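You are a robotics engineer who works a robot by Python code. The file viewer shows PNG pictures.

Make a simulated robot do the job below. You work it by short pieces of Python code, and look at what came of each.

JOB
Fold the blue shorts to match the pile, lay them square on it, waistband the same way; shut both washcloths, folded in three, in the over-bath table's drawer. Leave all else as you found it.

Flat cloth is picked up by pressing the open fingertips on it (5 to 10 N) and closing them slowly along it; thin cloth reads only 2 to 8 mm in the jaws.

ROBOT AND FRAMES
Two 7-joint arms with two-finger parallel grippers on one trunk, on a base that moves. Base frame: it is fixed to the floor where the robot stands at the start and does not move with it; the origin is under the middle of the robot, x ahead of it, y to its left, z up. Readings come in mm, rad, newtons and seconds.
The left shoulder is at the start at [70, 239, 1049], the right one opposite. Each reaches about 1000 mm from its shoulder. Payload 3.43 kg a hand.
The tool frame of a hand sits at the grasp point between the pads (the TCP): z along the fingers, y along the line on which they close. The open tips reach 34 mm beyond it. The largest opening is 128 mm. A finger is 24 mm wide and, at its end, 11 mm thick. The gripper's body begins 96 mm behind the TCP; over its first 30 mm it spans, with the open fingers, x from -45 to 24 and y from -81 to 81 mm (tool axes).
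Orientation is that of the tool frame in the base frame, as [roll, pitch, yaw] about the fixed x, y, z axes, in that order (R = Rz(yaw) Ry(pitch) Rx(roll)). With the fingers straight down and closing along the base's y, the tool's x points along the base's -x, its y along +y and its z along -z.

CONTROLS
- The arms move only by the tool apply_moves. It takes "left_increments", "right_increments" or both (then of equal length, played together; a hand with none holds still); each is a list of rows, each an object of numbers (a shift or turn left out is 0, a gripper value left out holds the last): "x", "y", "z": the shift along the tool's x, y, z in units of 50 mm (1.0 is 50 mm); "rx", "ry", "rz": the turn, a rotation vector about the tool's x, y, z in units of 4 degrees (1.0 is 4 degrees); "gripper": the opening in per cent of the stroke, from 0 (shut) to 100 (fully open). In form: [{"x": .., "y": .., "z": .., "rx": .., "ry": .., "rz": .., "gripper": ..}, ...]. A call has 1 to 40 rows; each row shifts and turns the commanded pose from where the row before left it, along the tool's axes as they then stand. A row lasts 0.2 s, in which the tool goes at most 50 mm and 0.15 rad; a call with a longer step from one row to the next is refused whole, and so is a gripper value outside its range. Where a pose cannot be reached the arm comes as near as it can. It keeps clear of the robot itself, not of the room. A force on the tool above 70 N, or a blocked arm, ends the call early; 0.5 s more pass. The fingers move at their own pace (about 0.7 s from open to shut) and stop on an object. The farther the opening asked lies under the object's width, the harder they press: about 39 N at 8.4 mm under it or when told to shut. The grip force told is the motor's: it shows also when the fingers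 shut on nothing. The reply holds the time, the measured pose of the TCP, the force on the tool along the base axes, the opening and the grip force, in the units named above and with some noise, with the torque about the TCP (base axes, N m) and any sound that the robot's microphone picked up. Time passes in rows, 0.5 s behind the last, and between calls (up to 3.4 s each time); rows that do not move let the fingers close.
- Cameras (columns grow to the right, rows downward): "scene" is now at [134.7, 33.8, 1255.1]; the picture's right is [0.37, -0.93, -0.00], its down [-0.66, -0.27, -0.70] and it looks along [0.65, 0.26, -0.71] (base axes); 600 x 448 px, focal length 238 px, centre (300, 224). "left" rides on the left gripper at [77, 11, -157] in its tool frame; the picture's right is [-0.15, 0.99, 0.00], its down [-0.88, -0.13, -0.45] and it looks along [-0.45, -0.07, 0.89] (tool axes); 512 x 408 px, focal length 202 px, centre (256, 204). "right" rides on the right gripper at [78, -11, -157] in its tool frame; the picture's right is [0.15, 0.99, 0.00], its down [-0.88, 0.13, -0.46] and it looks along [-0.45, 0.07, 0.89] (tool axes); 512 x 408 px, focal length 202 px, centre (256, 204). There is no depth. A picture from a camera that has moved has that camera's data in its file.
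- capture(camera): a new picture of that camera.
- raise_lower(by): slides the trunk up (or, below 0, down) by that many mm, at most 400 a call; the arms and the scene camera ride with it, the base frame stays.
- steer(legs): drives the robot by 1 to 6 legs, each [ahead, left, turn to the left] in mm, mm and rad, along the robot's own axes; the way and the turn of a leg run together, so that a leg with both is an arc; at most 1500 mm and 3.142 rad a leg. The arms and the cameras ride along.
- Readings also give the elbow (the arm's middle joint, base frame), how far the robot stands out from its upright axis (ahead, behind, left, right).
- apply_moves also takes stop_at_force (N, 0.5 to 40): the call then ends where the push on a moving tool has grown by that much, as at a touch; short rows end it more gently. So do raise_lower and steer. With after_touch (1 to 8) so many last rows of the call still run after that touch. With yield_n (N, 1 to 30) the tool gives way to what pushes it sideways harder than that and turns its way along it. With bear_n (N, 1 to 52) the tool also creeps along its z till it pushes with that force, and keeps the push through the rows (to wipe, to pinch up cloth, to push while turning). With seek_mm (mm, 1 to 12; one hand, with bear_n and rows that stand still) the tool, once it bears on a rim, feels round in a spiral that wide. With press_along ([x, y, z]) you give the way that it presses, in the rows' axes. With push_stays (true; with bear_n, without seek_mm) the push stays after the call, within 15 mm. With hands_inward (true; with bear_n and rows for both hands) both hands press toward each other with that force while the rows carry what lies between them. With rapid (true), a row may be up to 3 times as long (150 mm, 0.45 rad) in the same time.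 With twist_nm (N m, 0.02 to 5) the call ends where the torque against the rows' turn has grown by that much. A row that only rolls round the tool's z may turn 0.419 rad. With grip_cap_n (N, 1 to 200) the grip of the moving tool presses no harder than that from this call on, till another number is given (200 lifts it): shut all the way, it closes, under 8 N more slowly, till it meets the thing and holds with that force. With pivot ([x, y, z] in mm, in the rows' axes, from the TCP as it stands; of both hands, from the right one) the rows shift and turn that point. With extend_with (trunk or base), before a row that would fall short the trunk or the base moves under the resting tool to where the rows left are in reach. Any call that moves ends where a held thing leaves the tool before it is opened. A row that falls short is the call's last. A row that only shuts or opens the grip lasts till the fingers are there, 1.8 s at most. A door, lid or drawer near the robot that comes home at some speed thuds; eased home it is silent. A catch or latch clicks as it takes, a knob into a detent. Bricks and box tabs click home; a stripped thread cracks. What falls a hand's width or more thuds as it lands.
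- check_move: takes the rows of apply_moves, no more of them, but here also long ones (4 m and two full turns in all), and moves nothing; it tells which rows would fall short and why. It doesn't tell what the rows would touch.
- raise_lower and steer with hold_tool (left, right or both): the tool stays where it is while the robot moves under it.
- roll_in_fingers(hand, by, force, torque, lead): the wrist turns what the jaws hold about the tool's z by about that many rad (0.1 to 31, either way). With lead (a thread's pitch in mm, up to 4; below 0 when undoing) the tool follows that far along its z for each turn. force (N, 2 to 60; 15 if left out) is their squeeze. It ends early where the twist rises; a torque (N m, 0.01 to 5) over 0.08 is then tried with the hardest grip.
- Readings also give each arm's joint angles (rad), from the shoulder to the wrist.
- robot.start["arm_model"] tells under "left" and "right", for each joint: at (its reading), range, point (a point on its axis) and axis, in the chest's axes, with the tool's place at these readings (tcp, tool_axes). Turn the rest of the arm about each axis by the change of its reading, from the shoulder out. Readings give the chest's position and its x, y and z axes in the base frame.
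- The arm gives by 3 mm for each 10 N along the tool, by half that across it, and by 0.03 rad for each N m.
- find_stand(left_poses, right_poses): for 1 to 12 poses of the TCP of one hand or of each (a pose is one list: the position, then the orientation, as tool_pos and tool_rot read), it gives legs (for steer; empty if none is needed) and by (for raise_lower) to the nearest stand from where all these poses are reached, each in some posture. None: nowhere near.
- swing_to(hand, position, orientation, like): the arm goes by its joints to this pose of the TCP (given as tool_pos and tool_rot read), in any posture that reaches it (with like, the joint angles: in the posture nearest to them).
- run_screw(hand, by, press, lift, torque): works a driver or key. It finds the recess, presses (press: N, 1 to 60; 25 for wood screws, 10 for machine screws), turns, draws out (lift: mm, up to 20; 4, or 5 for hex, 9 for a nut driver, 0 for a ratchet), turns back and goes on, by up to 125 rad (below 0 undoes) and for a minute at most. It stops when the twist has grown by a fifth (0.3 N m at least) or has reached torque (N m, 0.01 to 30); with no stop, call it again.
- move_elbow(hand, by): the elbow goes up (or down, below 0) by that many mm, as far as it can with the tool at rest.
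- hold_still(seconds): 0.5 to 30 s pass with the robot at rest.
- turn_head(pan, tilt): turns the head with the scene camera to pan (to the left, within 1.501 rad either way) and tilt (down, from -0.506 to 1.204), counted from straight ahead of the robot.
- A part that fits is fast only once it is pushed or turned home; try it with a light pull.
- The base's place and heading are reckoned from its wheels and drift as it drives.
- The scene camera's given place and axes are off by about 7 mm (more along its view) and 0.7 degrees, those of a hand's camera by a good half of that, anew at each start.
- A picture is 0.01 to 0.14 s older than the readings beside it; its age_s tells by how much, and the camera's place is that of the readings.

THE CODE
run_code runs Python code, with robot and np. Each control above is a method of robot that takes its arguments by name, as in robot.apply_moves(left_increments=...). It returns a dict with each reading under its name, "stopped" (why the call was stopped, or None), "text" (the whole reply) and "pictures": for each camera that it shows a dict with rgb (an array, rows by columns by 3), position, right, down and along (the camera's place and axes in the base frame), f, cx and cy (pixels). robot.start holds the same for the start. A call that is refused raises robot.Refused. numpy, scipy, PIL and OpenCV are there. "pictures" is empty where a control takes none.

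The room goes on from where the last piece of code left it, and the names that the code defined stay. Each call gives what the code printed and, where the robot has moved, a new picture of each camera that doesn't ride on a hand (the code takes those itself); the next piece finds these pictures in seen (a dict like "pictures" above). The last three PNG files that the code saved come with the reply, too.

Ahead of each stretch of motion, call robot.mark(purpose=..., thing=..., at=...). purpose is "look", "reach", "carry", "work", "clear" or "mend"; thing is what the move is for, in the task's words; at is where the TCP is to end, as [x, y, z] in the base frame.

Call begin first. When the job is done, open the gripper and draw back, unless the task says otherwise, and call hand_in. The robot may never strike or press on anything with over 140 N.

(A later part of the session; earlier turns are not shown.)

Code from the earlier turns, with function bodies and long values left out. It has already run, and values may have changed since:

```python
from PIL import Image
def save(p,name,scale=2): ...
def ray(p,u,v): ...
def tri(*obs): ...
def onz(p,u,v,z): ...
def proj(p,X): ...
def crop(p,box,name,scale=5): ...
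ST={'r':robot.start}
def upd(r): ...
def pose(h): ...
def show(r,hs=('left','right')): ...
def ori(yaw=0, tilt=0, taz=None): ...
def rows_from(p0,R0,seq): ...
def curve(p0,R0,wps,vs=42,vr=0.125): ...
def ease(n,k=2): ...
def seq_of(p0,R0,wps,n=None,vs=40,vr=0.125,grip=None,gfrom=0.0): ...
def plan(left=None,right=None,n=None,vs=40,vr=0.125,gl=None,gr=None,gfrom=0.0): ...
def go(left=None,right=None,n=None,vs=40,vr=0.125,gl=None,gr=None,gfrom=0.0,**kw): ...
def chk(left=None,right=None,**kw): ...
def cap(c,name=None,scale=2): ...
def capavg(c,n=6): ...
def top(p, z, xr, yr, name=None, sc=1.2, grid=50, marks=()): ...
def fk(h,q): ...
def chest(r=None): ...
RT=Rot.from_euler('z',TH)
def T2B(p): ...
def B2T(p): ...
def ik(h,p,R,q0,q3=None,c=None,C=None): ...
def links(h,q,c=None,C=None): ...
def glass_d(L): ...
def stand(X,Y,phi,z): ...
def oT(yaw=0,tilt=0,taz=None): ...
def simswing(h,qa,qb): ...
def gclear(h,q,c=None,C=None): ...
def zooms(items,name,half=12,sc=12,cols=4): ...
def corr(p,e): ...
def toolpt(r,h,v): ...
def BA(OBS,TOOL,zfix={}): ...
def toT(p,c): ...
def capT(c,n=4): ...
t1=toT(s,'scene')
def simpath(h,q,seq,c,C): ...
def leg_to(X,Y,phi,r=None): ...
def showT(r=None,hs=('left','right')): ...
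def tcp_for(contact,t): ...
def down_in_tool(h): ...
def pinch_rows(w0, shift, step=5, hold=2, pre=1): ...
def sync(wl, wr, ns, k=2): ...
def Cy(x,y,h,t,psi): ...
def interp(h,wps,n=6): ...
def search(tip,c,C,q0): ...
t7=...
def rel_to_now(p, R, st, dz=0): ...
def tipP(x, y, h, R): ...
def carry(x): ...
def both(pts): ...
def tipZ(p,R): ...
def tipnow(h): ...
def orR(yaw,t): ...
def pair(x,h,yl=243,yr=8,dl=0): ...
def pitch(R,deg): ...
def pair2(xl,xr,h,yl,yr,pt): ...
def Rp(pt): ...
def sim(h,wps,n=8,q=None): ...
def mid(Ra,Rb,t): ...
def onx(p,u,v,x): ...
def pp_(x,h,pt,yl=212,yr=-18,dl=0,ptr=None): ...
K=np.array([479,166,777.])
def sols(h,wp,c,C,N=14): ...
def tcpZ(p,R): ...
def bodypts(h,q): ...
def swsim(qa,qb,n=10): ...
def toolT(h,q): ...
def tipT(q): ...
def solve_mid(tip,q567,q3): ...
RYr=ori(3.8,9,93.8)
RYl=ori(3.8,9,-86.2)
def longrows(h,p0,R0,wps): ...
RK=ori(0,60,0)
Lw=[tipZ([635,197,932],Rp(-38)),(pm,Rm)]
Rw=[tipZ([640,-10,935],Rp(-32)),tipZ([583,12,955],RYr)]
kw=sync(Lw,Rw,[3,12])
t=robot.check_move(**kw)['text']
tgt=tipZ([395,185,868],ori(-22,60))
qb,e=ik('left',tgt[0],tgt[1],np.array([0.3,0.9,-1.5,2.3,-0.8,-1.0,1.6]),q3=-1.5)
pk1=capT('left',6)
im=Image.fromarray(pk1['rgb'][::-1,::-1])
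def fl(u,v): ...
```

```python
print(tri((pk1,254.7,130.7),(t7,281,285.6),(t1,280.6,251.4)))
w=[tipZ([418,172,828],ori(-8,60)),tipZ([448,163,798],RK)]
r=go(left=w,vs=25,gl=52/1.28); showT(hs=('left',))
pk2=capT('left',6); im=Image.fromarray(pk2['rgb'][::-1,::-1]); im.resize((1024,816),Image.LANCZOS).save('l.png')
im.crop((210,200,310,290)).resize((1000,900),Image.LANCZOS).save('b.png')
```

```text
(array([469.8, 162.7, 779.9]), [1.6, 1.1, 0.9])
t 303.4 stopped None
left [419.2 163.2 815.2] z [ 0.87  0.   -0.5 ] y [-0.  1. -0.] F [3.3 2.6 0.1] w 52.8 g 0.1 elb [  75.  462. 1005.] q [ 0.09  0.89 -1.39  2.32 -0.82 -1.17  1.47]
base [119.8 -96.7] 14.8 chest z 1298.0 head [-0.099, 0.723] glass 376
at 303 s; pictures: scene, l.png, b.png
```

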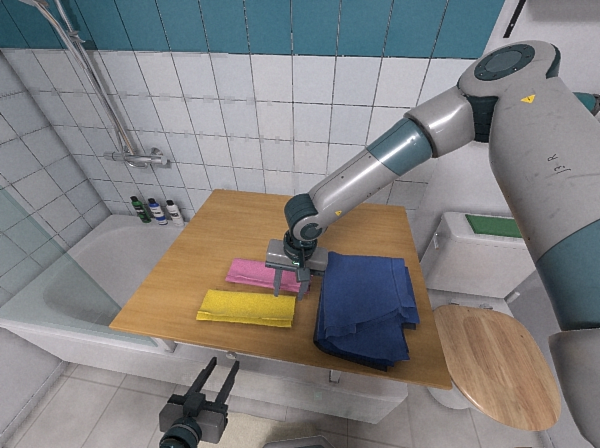

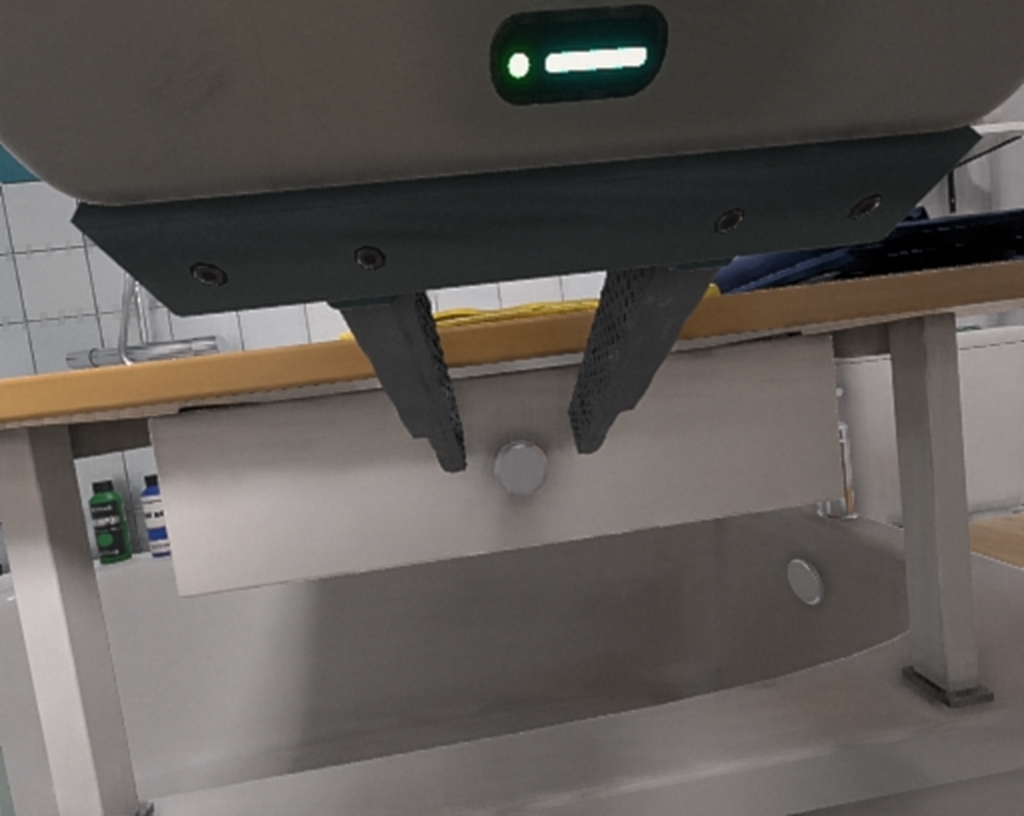

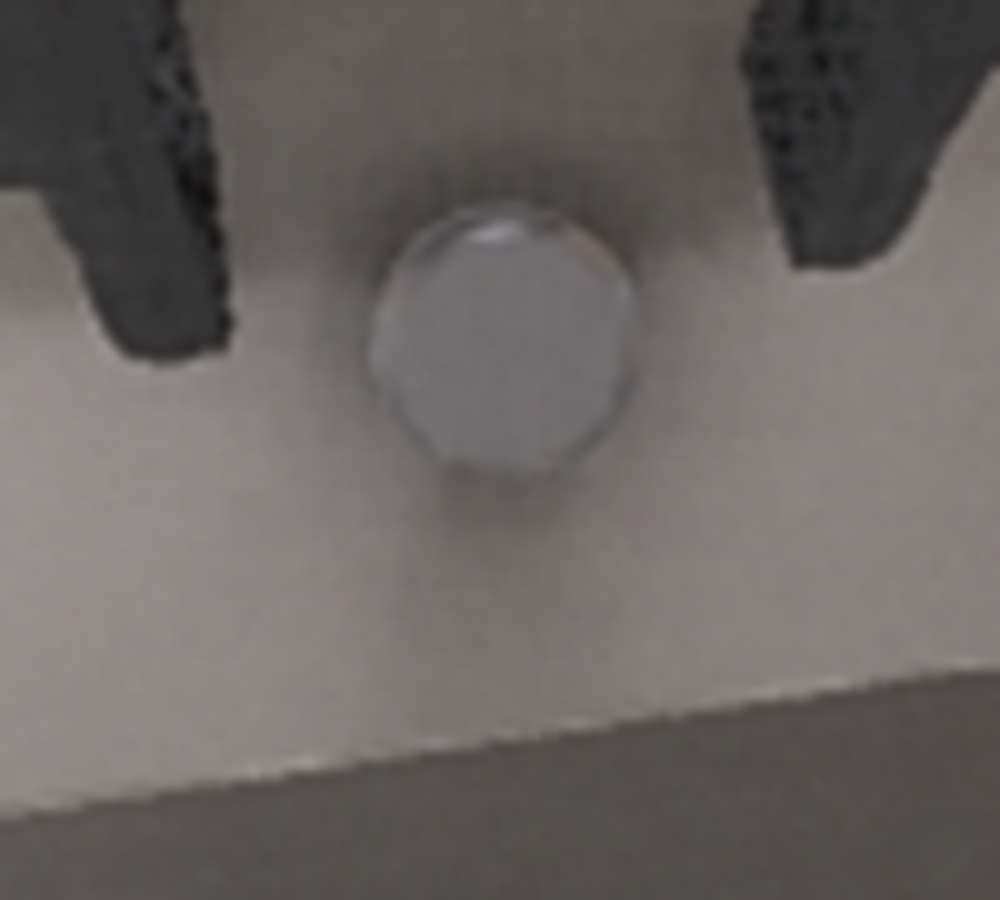

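```python
Kf,e=tri((pk1,254.7,130.7),(pk2,*fl(210+50.4,200+34.5))); print('knob face',Kf,e,'dia',27/202*np.linalg.norm(Kf-pk2['position']))
print('BL',tri((pk1,*fl(160/2,746/2)),(pk2,*fl(179/2,597/2))),'BR',tri((pk1,*fl(694/2,535/2)),(pk2,*fl(841/2,499/2))))
print('TL',onx(pk2,*fl(149/2,419/2),500),'TR',onx(pk2,*fl(832/2,334/2),500))
```

```text
knob face [464.1 163.3 782. ] [0.8, 0.8] dia 29.953144664905377
BL (array([493.9, 373.8, 728.5]), [0.4, 0.4]) BR (array([497.9, -49.5, 725.3]), [0.0, 0.0])
TL [500.         377.35648407 836.38365716] TR [500.         -54.8230916  835.31037323]
at 303 s; pictures: none, as the robot has not moved
```

```python
kw=plan(left=[tipZ([484,163.3,775],RK)],n=4)
kw['left_increments']+=[{'gripper':0},{},{}]
r=upd(robot.apply_moves(**kw)); showT(hs=('left',)); print(tipnow('left'))
if 24<r['left_width']<33:
    p0,R0=pose('left'); KP0=p0.copy()
    tgtp=p0+RT.apply([-150,0,0])
    robot.mark(purpose='work',thing="over-bath table's drawer: pull it open",at=[float(v) for v in p0+RT.apply([-270,0,0])])
    steps=[3,6,10,14,18,20,20,20,18,13,8]; seq=[(p0+RT.apply([-s_,0,0]),R0,None) for s_ in np.cumsum(steps)]
    r=upd(robot.apply_moves(left_increments=rows_from(p0,R0,seq),yield_n=8)); showT(hs=('left',)); print(tipnow('left')); print(r['text'][:300])
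    ps=capT('scene',3); pr=capT('right',3); save(ps,'s.png',2); save(pr,'r.png',2)
```

```text
t 305.4 stopped None
left [454.6 162.1 792.2] z [ 0.87  0.   -0.5 ] y [-0.  1. -0.] F [ 4.4  0.3 -0.2] w 29.3 g 39.2 elb [ 98. 453. 993.] q [ 0.15  0.84 -1.37  2.22 -0.76 -1.11  1.48]
base [119.8 -96.7] 14.8 chest z 1297.8 head [-0.099, 0.723] glass 368
[484.  162.1 775.3]
t 308.1 stopped None
left [309.2 162.5 792.1] z [ 0.87  0.   -0.49] y [-0.  1. -0.] F [11.8 -1.1  0.4] w 29.3 g 38.8 elb [-1.000e+00  4.610e+02  1.027e+03] q [-0.17  0.95 -1.42  2.27 -1.16 -1.16  1.65]
base [119.8 -96.7] 14.8 chest z 1297.9 head [-0.099, 0.723] glass 421
[338.8 162.5 775.4]
time: 308.1
left_tool_pos: [289.8, 194.9, 792.1]
left_tool_rot: [-3.135, 1.058, -3.025]
left_wrist_force: [11.8, 0.2, 0.4]
left_moment: [-0.44, 0.19, -0.42]
left_width: 29.3
left_grasp_force: 38.8
left_joint angles: [-0.169, 0.953, -1.415, 2.272, -1.164, -1.157, 1.649]
left_elbow: [-51.0, 458.0, 102
at 308 s; pictures: scene, s.png, r.png
```

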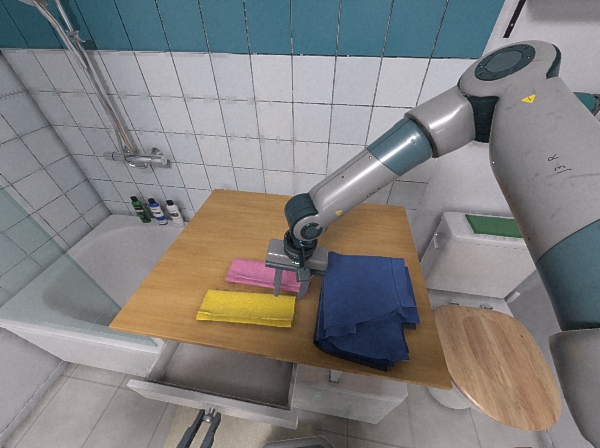

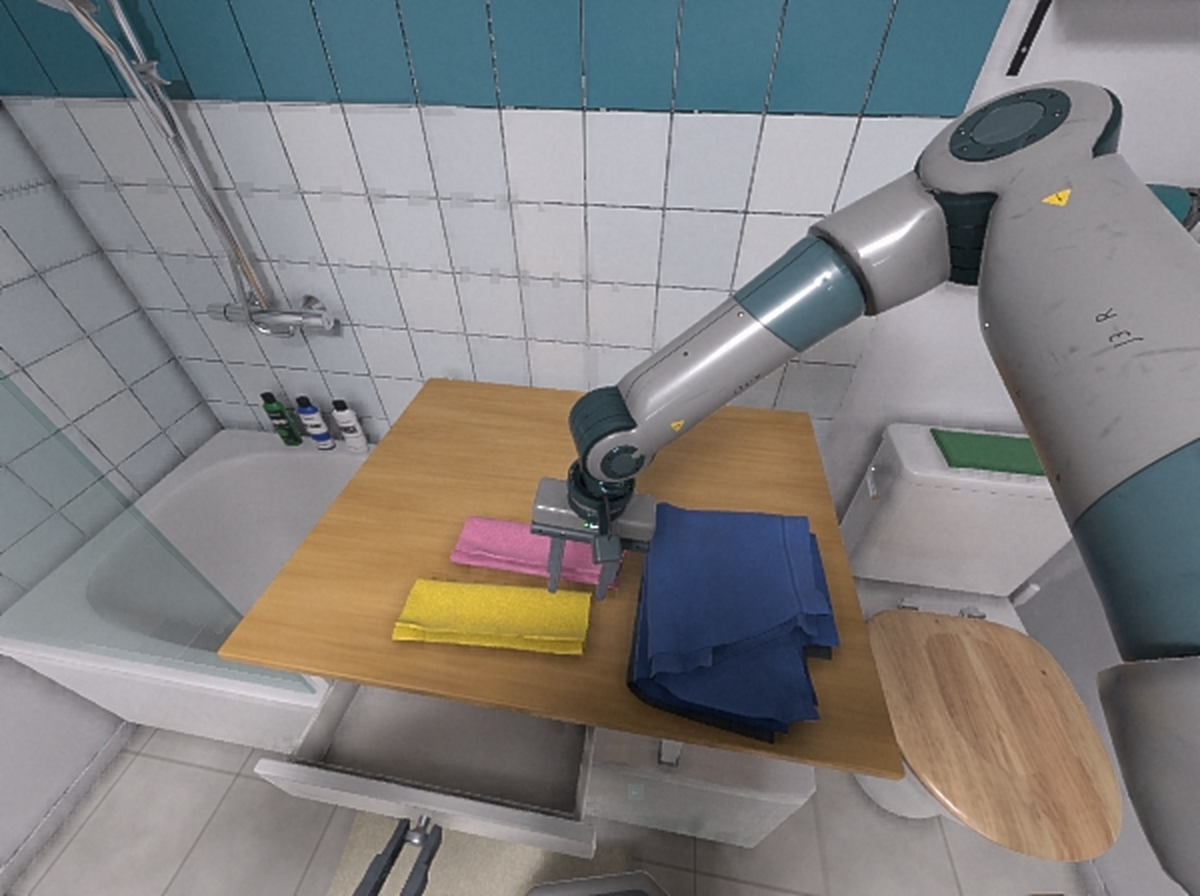

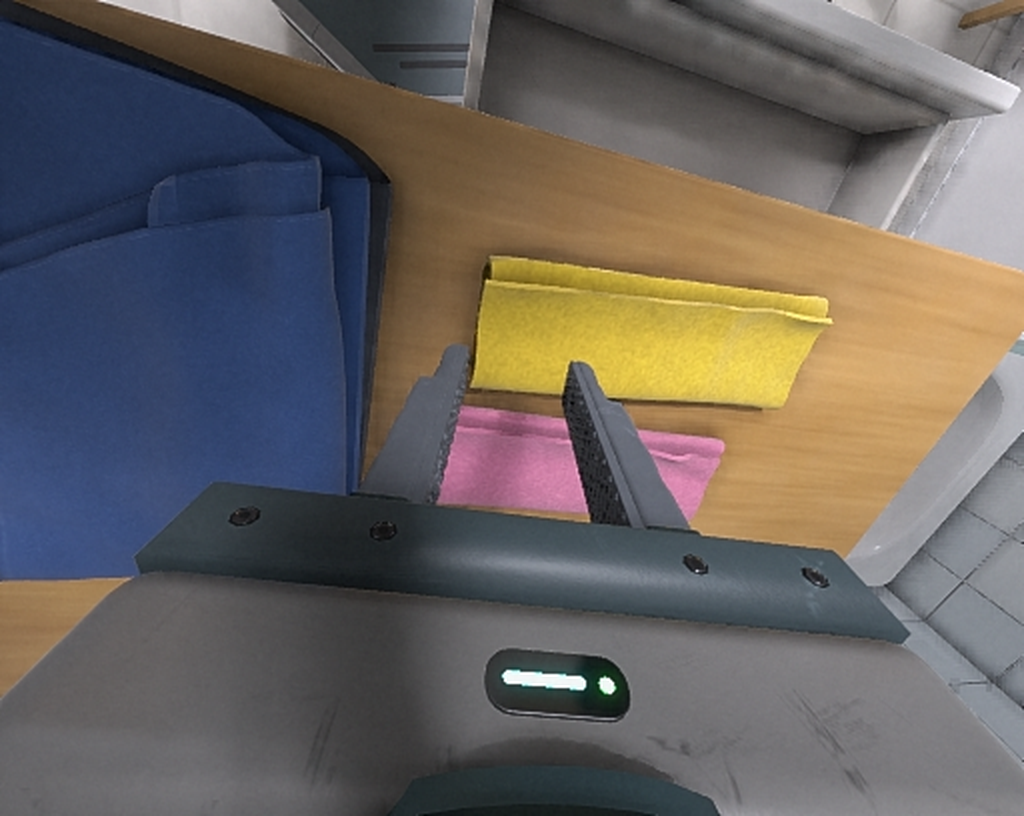

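```python
p0,R0=pose('left')
steps=[4]+[5]*24; seq=[(p0+RT.apply([-s_,0,0]),R0,None) for s_ in np.cumsum(steps)]
rows=rows_from(p0,R0,seq); print(robot.check_move(left_increments=rows)['text'])
r=upd(robot.apply_moves(left_increments=rows,yield_n=8,stop_at_force=14)); showT(hs=('left',)); print(tipnow('left')); print(r['text'][:200])
ps=capT('scene',3); pr=capT('right',3); save(ps,'s.png',2); save(pr,'r.png',2)
```

```text
every row is in reach
t 313.3 stopped stopped in row 24 (left hand): the force on the tool changed by as much as was asked; the commanded pose now lies on the row's line, as far along as the tool got
left [204.7 162.6 792. ] z [ 0.88 -0.   -0.48] y [-0.  1. -0.] F [11.9 -3.3  0.7] w 29.3 g 39.2 elb [ -54.  460. 1056.] q [-0.38  1.   -1.47  2.21 -1.46 -1.23  1.81]
base [119.4 -96.8] 14.9 chest z 1297.8 head [-0.099, 0.723] glass 484
[234.4 162.6 775.6]
time: 313.3
left_tool_pos: [185.9, 183.8, 792.0]
left_tool_rot: [-3.138, 1.066, -3.03]
left_wrist_force: [12.2, -2.0, 0.7]
left_moment: [-0.06, 0.42, -0.21]
left_width: 29.3
left_grasp_force: 39.2
lef
at 313 s; pictures: scene, s.png, r.png
```

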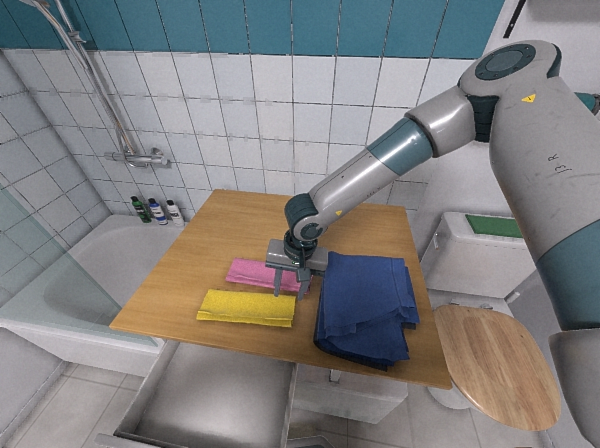

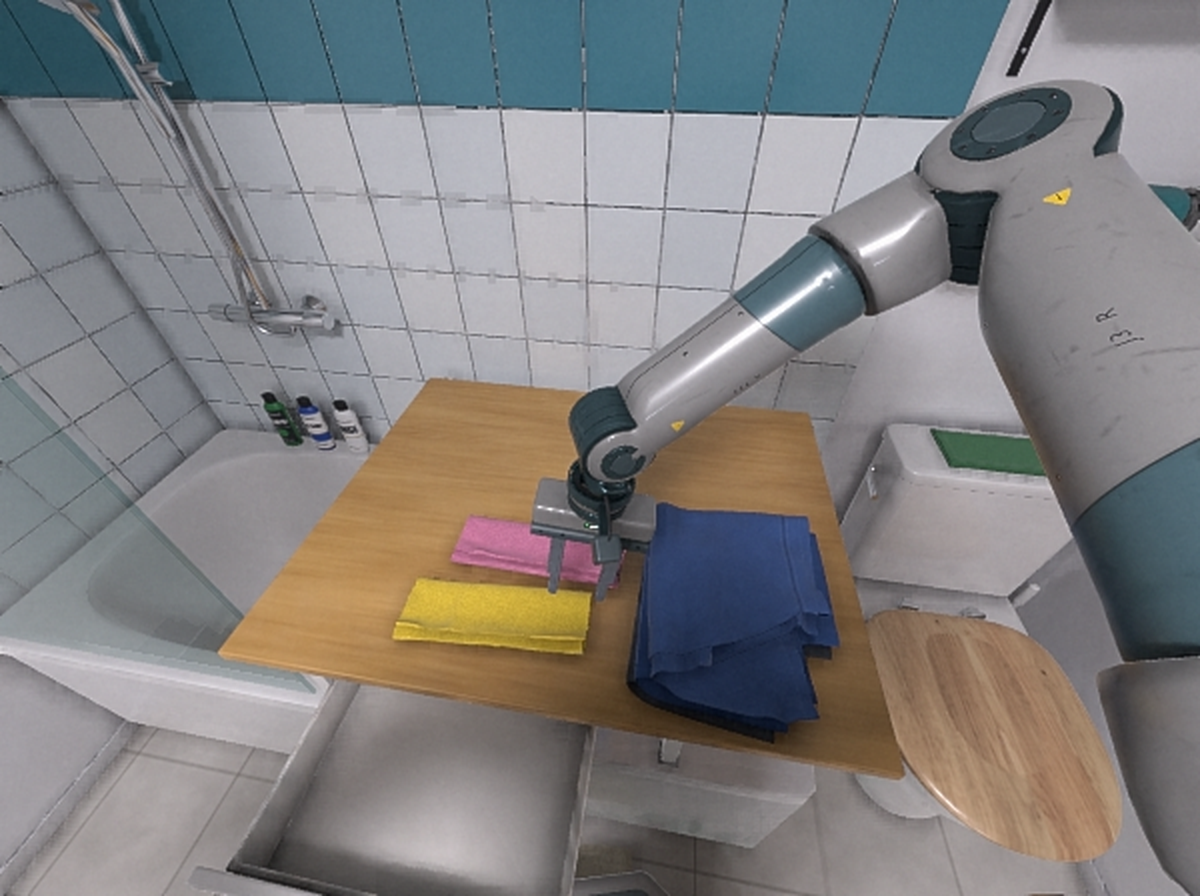

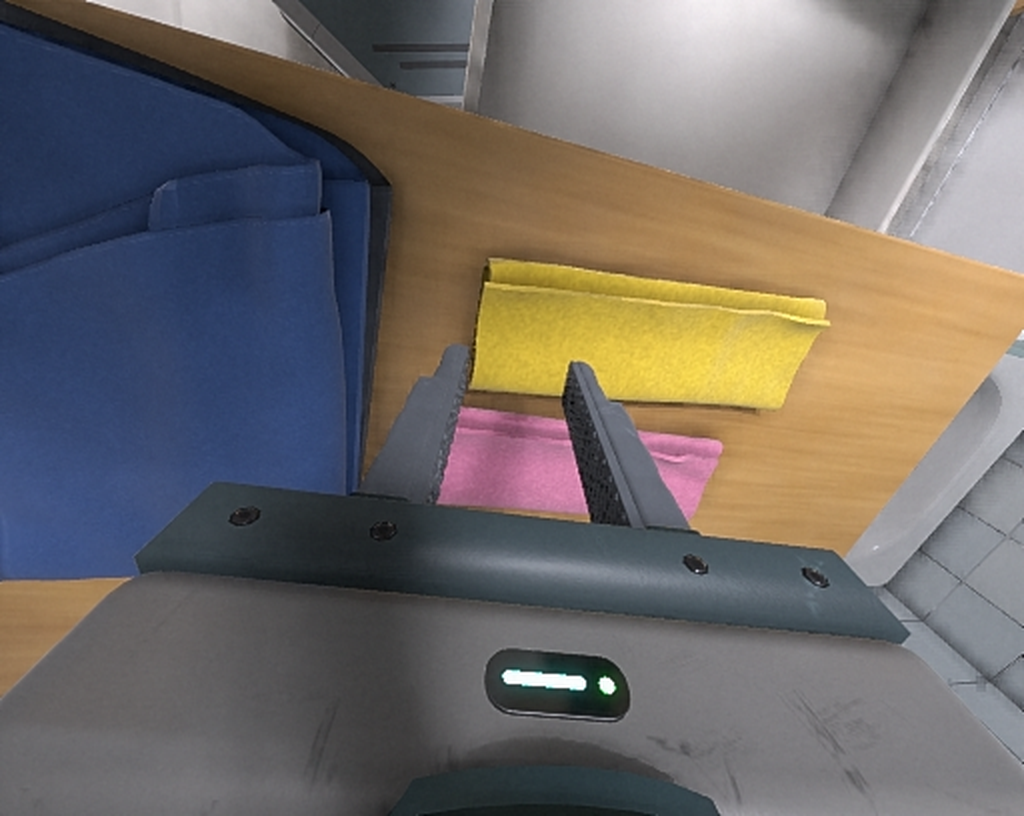

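```python
def lineX(obs):
    # line parallel to X: solve Y,z
    A=[];b=[]
    for p,u,v in obs:
        o,d=ray(p,u,v); A.append([d[2],-d[1]]); b.append(d[2]*o[1]-d[1]*o[2])
    return np.linalg.lstsq(np.array(A),np.array(b),rcond=None)[0].round(1)
crop(ps,(90,330,310,448),'s.png',6); crop(pr,(220,0,512,130),'r.png',5)
print('left bottom',lineX([(ps,270/2,866/2),(ps,360/2,688/2),(pr,829/2,216/2),(pr,925/2,30/2)]))
print('left top inner',lineX([(ps,237/2,866/2),(ps,340/2,683/2),(pr,880/2,229/2),(pr,1003/2,0)]))
print('right top inner',lineX([(ps,589/2,728/2),(ps,559/2,894/2),(pr,478/2,109/2),(pr,494/2,0)]))
```

```text
left bottom [329.5 768.4]
left top inner [339.1 813.5]
right top inner [-10.2 695.2]
at 313 s; pictures: s.png, r.png
```

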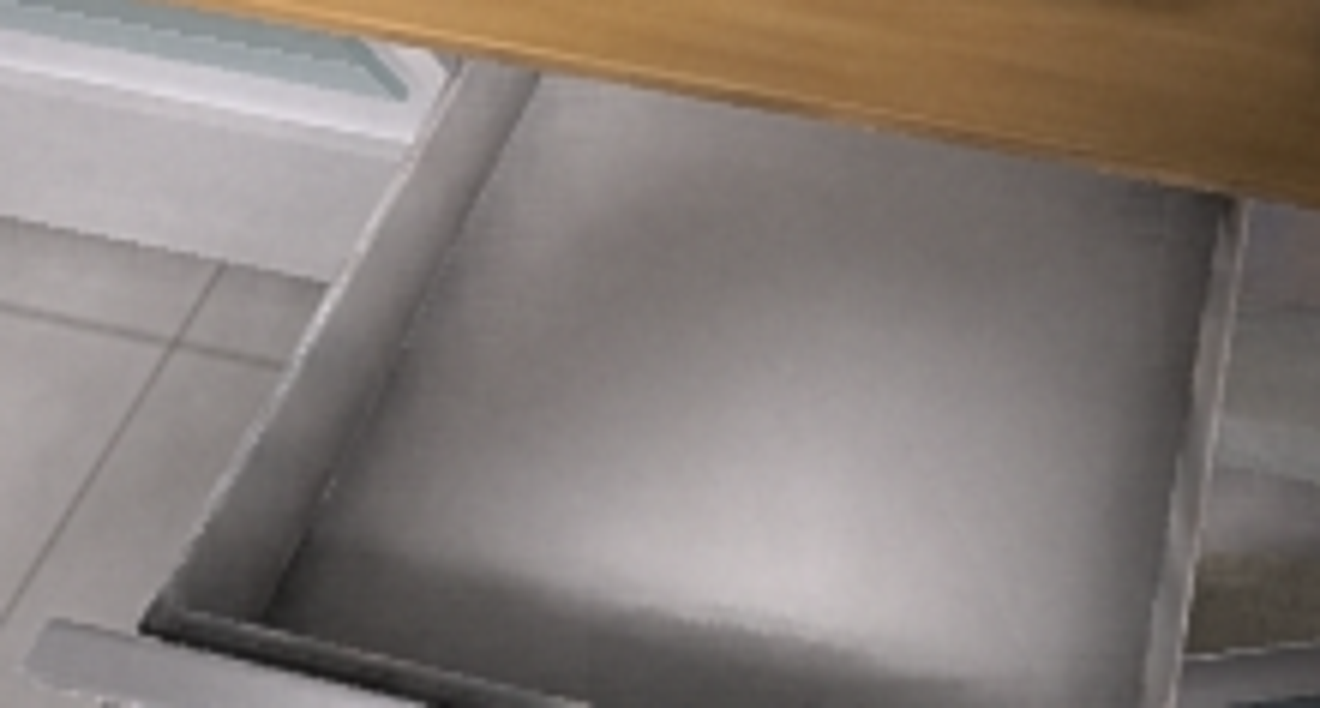

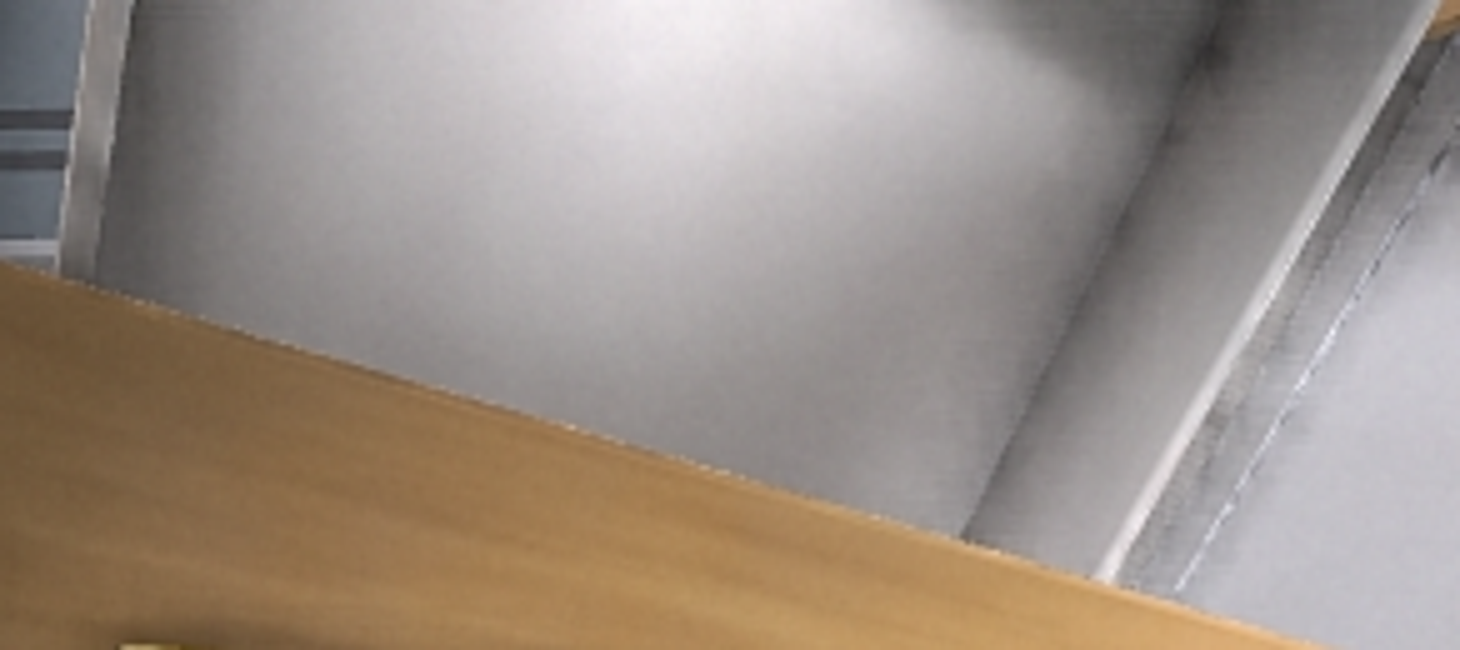

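```python
S=lambda u,v:(ps,90+u/6,330+v/6); Rr=lambda u,v:(pr,220+u/5,v/5)
print('left bottom',lineX([S(540,75),S(268,622),Rr(963,540),Rr(1213,20)]))
print('left top inner',lineX([S(467,62),S(165,608),Rr(1094,578),Rr(1425,10)]))
def ony(p,u,v,y):
    o,d=ray(p,u,v); return (o+d*(y-o[1])/d[1]).round(1)
for z in (810,820,830):
    print(z,'right top',onz(*S(1228,200),z),onz(*S(1142,706),z),onz(*Rr(97,285),z),'left top',onz(*S(467,62),z),onz(*S(165,608),z),onz(*Rr(1094,578),z),'front',onz(*S(590,706),z))
for y in (330,336,342): print(y,ony(*S(540,75),y),ony(*S(268,622),y),ony(*Rr(963,540),y),ony(*Rr(1213,20),y))
print('table edge',onz(*S(870,125),860),onz(*Rr(570,428),862))
```

```text
left bottom [340.7 749.4]
left top inner [348.6 807.7]
810 right top [469.7 -20.8 810. ] [302.4 -19.1 810. ] [458.2 -15.3 810. ] left top [470.6 347.8 810. ] [270.5 346.8 810. ] [460.4 344.1 810. ] front [270.8 176.7 810. ]
820 right top [466.6 -21.4 820. ] [301.6 -19.9 820. ] [459.8 -15.9 820. ] left top [467.4 341.8 820. ] [270.2 340.8 820. ] [461.8 332.8 820. ] front [270.5 173.2 820. ]
830 right top [463.5 -22.1 830. ] [300.9 -20.6 830. ] [461.3 -16.5 830. ] left top [464.3 335.9 830. ] [269.9 334.9 830. ] [463.3 321.5 830. ] front [270.2 169.7 830. ]
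330 [482.1 330.  773.6] [274.6 330.  765.5] [453.1 330.  762.5] [296.8 330.  758.6]
336 [485.6 336.  762.5] [275.  336.  754.3] [452.2 336.  756.2] [293.3 336.  752.3]
342 [489.1 342.  751.4] [275.4 342.  743.1] [451.3 342.  749.9] [289.8 342.  745.9]
table edge [458.2 132.6 860. ] [467.8 106.2 862. ]
at 313 s; pictures: none, as the robot has not moved
```

```python
tl=tipnow('left')
Lw=[tipZ([200,163,797],RK),tipZ([205,215,850],ori(-12,60)),tipZ([300,295,888],ori(-26,55)),tipZ([420,305,905],ori(-16,40,-30)),tipZ([530,268,928],ori(0,16,-60)),tipP(566,248,36,RYl)]
sim('left',Lw,n=2)
t0=tipnow('right')
Rw=[tipZ(t0,RYr)]*4+[tipP(583,20,70,RYr),tipP(583,24,36,RYr)]
kw=sync(Lw,Rw,[3,3,4,4,5,3])
for row in kw['left_increments']: row['gripper']=54/1.28
for row in kw['right_increments'][-8:]: row['gripper']=54/1.28
kw['left_increments']=[{'gripper':54/1.28}]+kw['left_increments']; kw['right_increments']=[{}]+kw['right_increments']
t=robot.check_move(**kw)['text']; print(t)
```

```text
0 [-0.4   1.02 -1.48  2.23 -1.48 -1.25  1.81] e 0.0 margin 0.28 3 elb [ -60.  464. 1067.] wr [-18. 163. 919.] glass 493
1 [-0.44  1.04 -1.5   2.25 -1.51 -1.27  1.81] e 0.0 margin 0.26 3 elb [ -67.  467. 1076.] wr [-34. 163. 932.] glass 504
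2 [-0.41  1.2  -1.52  2.31 -1.55 -1.19  1.86] e 0.0 margin 0.2 3 elb [ -48.  507. 1126.] wr [-30. 213. 959.] glass 482
3 [-0.38  1.35 -1.52  2.36 -1.61 -1.1   1.95] e 0.0 margin 0.16 3 elb [ -27.  538. 1183.] wr [-24. 264. 985.] glass 461
4 [-0.26  1.55 -1.44  2.41 -1.52 -0.87  2.05] e 0.0 margin 0.1 3 elb [   5.  563. 1256.] wr [  37.  329. 1014.] glass 395
5 [-0.14  1.7  -1.3   2.39 -1.53 -0.59  2.25] e 0.0 margin 0.12 3 elb [  23.  569. 1320.] wr [ 101.  392. 1043.] glass 330
6 [-0.1   1.69 -1.01  2.45 -0.73 -0.35  1.78] e 0.1 margin 0.06 3 elb [  31.  571. 1321.] wr [ 184.  391. 1079.] glass 282
7 [-0.76  1.6   0.01  2.43  0.59 -0.43  0.77] e 0.2 margin 0.08 3 elb [  42.  573. 1284.] wr [ 270.  392. 1112.] glass 240
8 [-1.24  1.93  0.64  2.37  0.96 -0.63  0.96] e 0.0 margin -0.08 0 elb [ 183.  575. 1330.] wr [ 378.  360. 1156.] glass 218
9 [-1.18  2.25  0.68  2.15  1.51 -0.68  0.89] e 0.0 margin -0.03 0 elb [ 302.  531. 1384.] wr [ 493.  332. 1188.] glass 154
10 [-1.22  2.36  0.7   2.07  1.58 -0.71  0.92] e 0.0 margin -0.07 0 elb [ 346.  507. 1384.] wr [ 528.  311. 1177.] glass 141
11 [-1.27  2.46  0.72  1.97  1.67 -0.75  0.92] e 0.0 margin -0.12 0 elb [ 384.  481. 1379.] wr [ 563.  290. 1165.] glass 131
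left hand would fall short: row 25 (row 25: joint 1, 2 at its end (1 is at the shoulder); short by 3.0 mm and 0.0 rad; another posture of the arm reaches the last pose; with extend_with the robot looks for a place from which the rows are in reach)
at 313 s; pictures: scene
```

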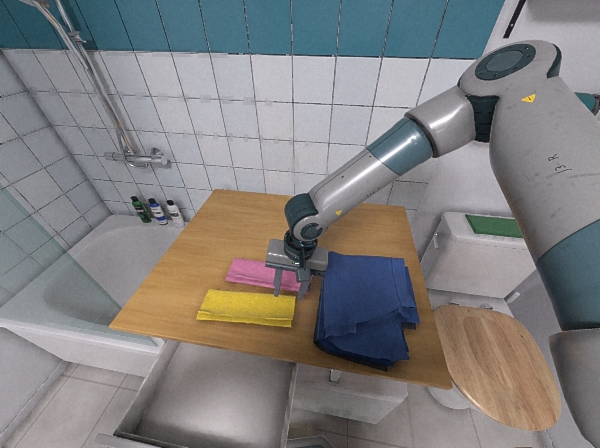

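```python
Lw=[tipZ([200,163,797],RK),tipZ([215,190,858],ori(-4,66)),tipZ([345,220,882],ori(-8,68)),tipZ([490,245,905],ori(-10,55)),tipZ([558,252,918],ori(-2,24,-25)),tipP(566,248,36,RYl)]
qq=sim('left',Lw,n=4)
def lowpts(wps,h='left',n=6):
    for p,R in interp(h,wps,n):
        Rt=RT.inv()*R; pt=B2T(p)
        print('tip',(pt+Rt.apply([0,0,34])).round(),'cam',(pt+Rt.apply([100,11,-150])).round(),'body',(pt+Rt.apply([24,0,-96])).round())
lowpts(Lw,n=2)
kw=sync(Lw,Rw,[3,3,4,4,5,4])
for row in kw['left_increments']: row['gripper']=54/1.28
for row in kw['right_increments'][-8:]: row['gripper']=54/1.28
kw['left_increments']=[{'gripper':54/1.28}]+kw['left_increments']; kw['right_increments']=[{}]+kw['right_increments']
t=robot.check_move(**kw)['text']; print(t)
```

```text
1 [-0.4   1.02 -1.48  2.23 -1.48 -1.25  1.81] e 0.1 margin 0.28 3 elb [ -60.  464. 1067.] wr [-18. 163. 919.] glass 493
3 [-0.44  1.04 -1.5   2.25 -1.51 -1.27  1.81] e 0.1 margin 0.26 3 elb [ -67.  467. 1076.] wr [-34. 163. 932.] glass 504
5 [-0.43  1.12 -1.51  2.3  -1.58 -1.26  1.84] e 0.0 margin 0.22 3 elb [ -60.  487. 1100.] wr [-33. 185. 950.] glass 489
7 [-0.43  1.19 -1.51  2.34 -1.65 -1.25  1.88] e 0.0 margin 0.17 3 elb [ -52.  505. 1126.] wr [-31. 207. 968.] glass 474
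9 [-0.31  1.25 -1.44  2.41 -1.5  -1.13  1.85] e 0.0 margin 0.1 3 elb [ -25.  522. 1138.] wr [ 33. 231. 976.] glass 418
11 [-0.17  1.28 -1.36  2.45 -1.32 -1.01  1.82] e 0.0 margin 0.06 3 elb [   0.  535. 1147.] wr [ 97. 255. 983.] glass 365
13 [ 0.06  1.29 -1.28  2.53 -0.81 -0.9   1.57] e 0.0 margin -0.01 3 elb [  36.  546. 1150.] wr [ 183.  270. 1022.] glass 316
15 [ 0.36  1.25 -1.24  2.51 -0.24 -0.88  1.29] e 0.0 margin 0.0 3 elb [  86.  552. 1148.] wr [ 272.  283. 1060.] glass 279
17 [ 0.71  1.17 -1.25  2.46  0.48 -1.04  1.05] e 0.0 margin 0.05 3 elb [ 154.  555. 1156.] wr [ 360.  289. 1120.] glass 265
19 [ 0.95  1.04 -1.23  2.27  1.01 -1.23  0.91] e 0.0 margin 0.25 3 elb [ 228.  546. 1166.] wr [ 458.  298. 1165.] glass 201
21 [ 1.02  0.95 -1.25  2.13  1.19 -1.37  0.89] e 0.2 margin 0.38 3 elb [ 269.  531. 1163.] wr [ 510.  294. 1169.] glass 173
23 [ 1.07  0.85 -1.27  1.97  1.34 -1.49  0.87] e 0.1 margin 0.51 5 elb [ 308.  512. 1160.] wr [ 563.  290. 1165.] glass 150
tip [217. 163. 786.] cam [  8. 174. 790.] body [ 92. 163. 829.]
tip [200. 163. 797.] cam [ -9. 174. 802.] body [ 75. 163. 841.]
tip [208. 177. 827.] cam [ -1. 195. 822.] body [ 81. 181. 865.]
tip [215. 190. 858.] cam [  7. 216. 841.] body [ 87. 199. 889.]
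tip [280. 205. 870.] cam [ 74. 238. 850.] body [152. 219. 899.]
tip [345. 220. 882.] cam [141. 260. 858.] body [217. 238. 908.]
tip [418. 232. 893.] cam [213. 276. 893.] body [294. 252. 934.]
tip [490. 245. 905.] cam [287. 292. 929.] body [372. 266. 960.]
tip [525. 249. 910.] cam [336. 292. 990.] body [426. 269. 996.]
tip [558. 252. 918.] cam [ 398.  295. 1047.] body [ 488.  274. 1028.]
tip [562. 250. 907.] cam [ 429.  287. 1065.] body [ 514.  270. 1029.]
tip [566. 248. 898.] cam [ 464.  281. 1078.] body [ 541.  267. 1026.]
left hand would fall short: row 14, 15, 16, 17, 18, 19, 20, 21, 22, 23, 24, 25 (row 14: joint 4 at its end (1 is at the shoulder); short by 22.0 mm and 0.035 rad; another posture of the arm reaches the last pose; with extend_with the robot looks for a place from which the rows are in reach)
at 313 s; pictures: scene
```

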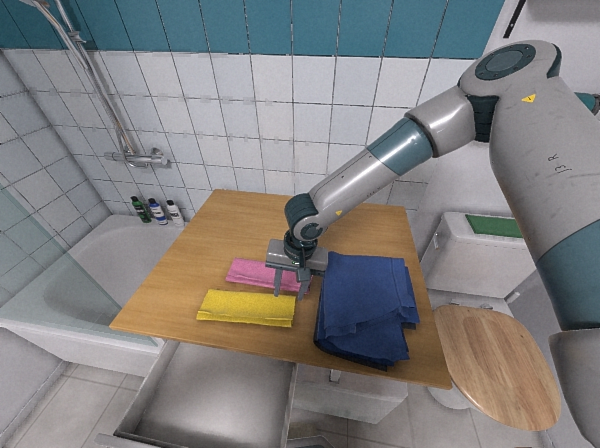

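```python
robot.mark(purpose='clear',thing="over-bath table's drawer (knob)",at=[float(v) for v in tipZ([212,163,897],RK)[0]])
kw=plan(left=[tipZ([212,163,787],RK)],n=3,gl=54/1.28); kw['left_increments']=[{'gripper':54/1.28}]+kw['left_increments']
r=upd(robot.apply_moves(**kw)); showT(hs=('left',))
if r['left_width']>50:
    r=upd(robot.raise_lower(by=110,hold_tool='right')); showT(); print(tipnow('left'),tipnow('right'))
    Lw=[tipZ([330,195,900],ori(-3,56)),tipZ([470,235,915],ori(-3,36,-10)),tipZ([556,250,918],ori(2,13,-55)),tipP(566,248,36,RYl)]
    qq=sim('left',Lw,n=2)
    t0=tipnow('right')
    Rw=[tipZ(t0,RYr)]*2+[tipP(583,20,70,RYr),tipP(583,24,36,RYr)]
    kw=sync(Lw,Rw,[4,4,4,3])
    for row in kw['right_increments'][-8:]: row['gripper']=54/1.28
    t=robot.check_move(**kw)['text']; print(t)
```

```text
t 315.8 stopped None
left [181.9 163.6 804. ] z [ 0.86  0.   -0.5 ] y [-0.  1.  0.] F [ 4.4  2.1 -0.8] w 54.5 g 0.0 elb [ -63.  464. 1069.] q [-0.42  1.03 -1.48  2.24 -1.48 -1.26  1.8 ]
base [119.8 -96.7] 14.8 chest z 1297.8 head [-0.099, 0.723] glass 498
t 318.0 stopped None
left [182.3 163.2 913.4] z [ 0.86  0.   -0.5 ] y [-0.  1.  0.] F [ 3.7  1.9 -0.3] w 54.5 g 0.1 elb [ -62.  464. 1178.] q [-0.42  1.02 -1.49  2.23 -1.48 -1.26  1.8 ]
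right [583.8   7.3 988.7] z [-0.02  0.15 -0.99] y [-0.06  0.99  0.15] F [-0.1 -0.2  1.1] w 50.2 g 0.1 elb [ 670. -271. 1446.] q [ 1.71  0.22 -2.32  1.98 -1.83  0.72 -1.12]
base [119.8 -96.7] 14.8 chest z 1407.5 head [-0.099, 0.721] glass 498
[211.6 163.2 896.2] [583.2  12.5 955.1]
0 [-0.3   1.07 -1.43  2.32 -1.27 -1.16  1.72] e 0.1 margin 0.2 3 elb [ -32.  483. 1182.] wr [  42.  185. 1042.] glass 444
1 [-0.16  1.09 -1.38  2.36 -1.04 -1.07  1.62] e 0.0 margin 0.15 3 elb [   0.  498. 1185.] wr [ 106.  207. 1051.] glass 395
2 [ 0.12  1.12 -1.33  2.44 -0.45 -1.03  1.39] e 0.0 margin 0.07 3 elb [  59.  521. 1197.] wr [ 207.  235. 1095.] glass 339
3 [ 0.44  1.1  -1.3   2.39  0.15 -1.04  1.17] e 0.0 margin 0.13 3 elb [ 127.  534. 1211.] wr [ 314.  263. 1133.] glass 293
4 [ 0.7   1.02 -1.3   2.23  0.69 -1.13  0.99] e 0.0 margin 0.28 3 elb [ 196.  531. 1221.] wr [ 415.  280. 1164.] glass 242
5 [ 0.87  0.9  -1.29  1.97  1.12 -1.26  0.81] e 0.0 margin 0.54 3 elb [ 264.  515. 1227.] wr [ 521.  300. 1181.] glass 173
6 [ 0.89  0.85 -1.31  1.9   1.15 -1.3   0.8 ] e 0.0 margin 0.61 3 elb [ 282.  505. 1222.] wr [ 542.  295. 1173.] glass 166
7 [ 0.91  0.8  -1.32  1.83  1.19 -1.35  0.79] e 0.0 margin 0.66 5 elb [ 299.  494. 1218.] wr [ 563.  290. 1165.] glass 161
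every row is in reach
at 318 s; pictures: scene
```

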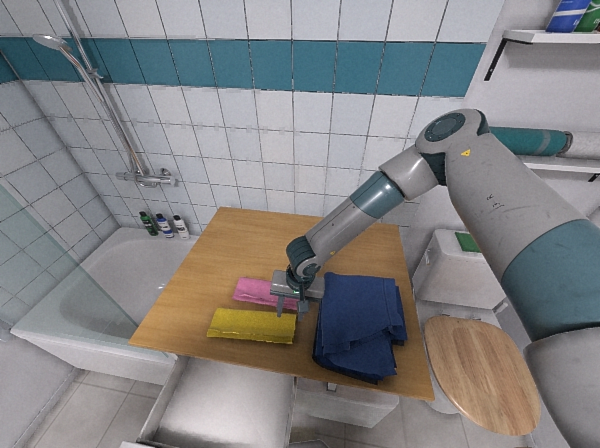

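```python
robot.mark(purpose='reach',thing='yellow washcloth (both ends)',at=[float(v) for v in Lw[-1][0]])
r=upd(robot.apply_moves(**kw)); showT(); print(tipnow('left'),tipnow('right'))
ps=capT('scene',3); pl=capT('left',3); pr=capT('right',3)
def pads(h):
    p,R=pose(h); w=ST['r'][h+'_width']
    return [B2T(p+R.apply([x,s_*w/2,34])) for x in(-12,12) for s_ in (-1,1)]
a=top(pl,872,(500,650),(180,320),None,sc=5,grid=10,marks=pads('left')); b=top(pr,872,(500,650),(-50,90),None,sc=5,grid=10,marks=pads('right'))
Image.fromarray(np.hstack([a,b])).save('t.png'); save(pl,'l.png',2); save(pr,'r.png',2)
```

```text
t 321.8 stopped None
left [565.4 253.8 933.1] z [ 0.02 -0.16 -0.99] y [-0.07  0.98 -0.16] F [0.4 0.4 0.3] w 54.5 g 0.0 elb [ 293.  496. 1217.] q [ 0.9   0.81 -1.3   1.86  1.18 -1.35  0.8 ]
right [583.1  19.1 932.5] z [-0.01  0.16 -0.99] y [-0.07  0.98  0.16] F [-0.2 -0.4  0.2] w 54.0 g 0.0 elb [ 671. -277. 1369.] q [ 1.52  0.24 -2.23  1.89 -1.95  0.81 -1.13]
base [119.8 -96.7] 14.8 chest z 1408.3 head [-0.099, 0.723] glass 162
[566.  248.3 899.5] [582.6  24.6 898.9]
at 322 s; pictures: scene, t.png, l.png, r.png
```

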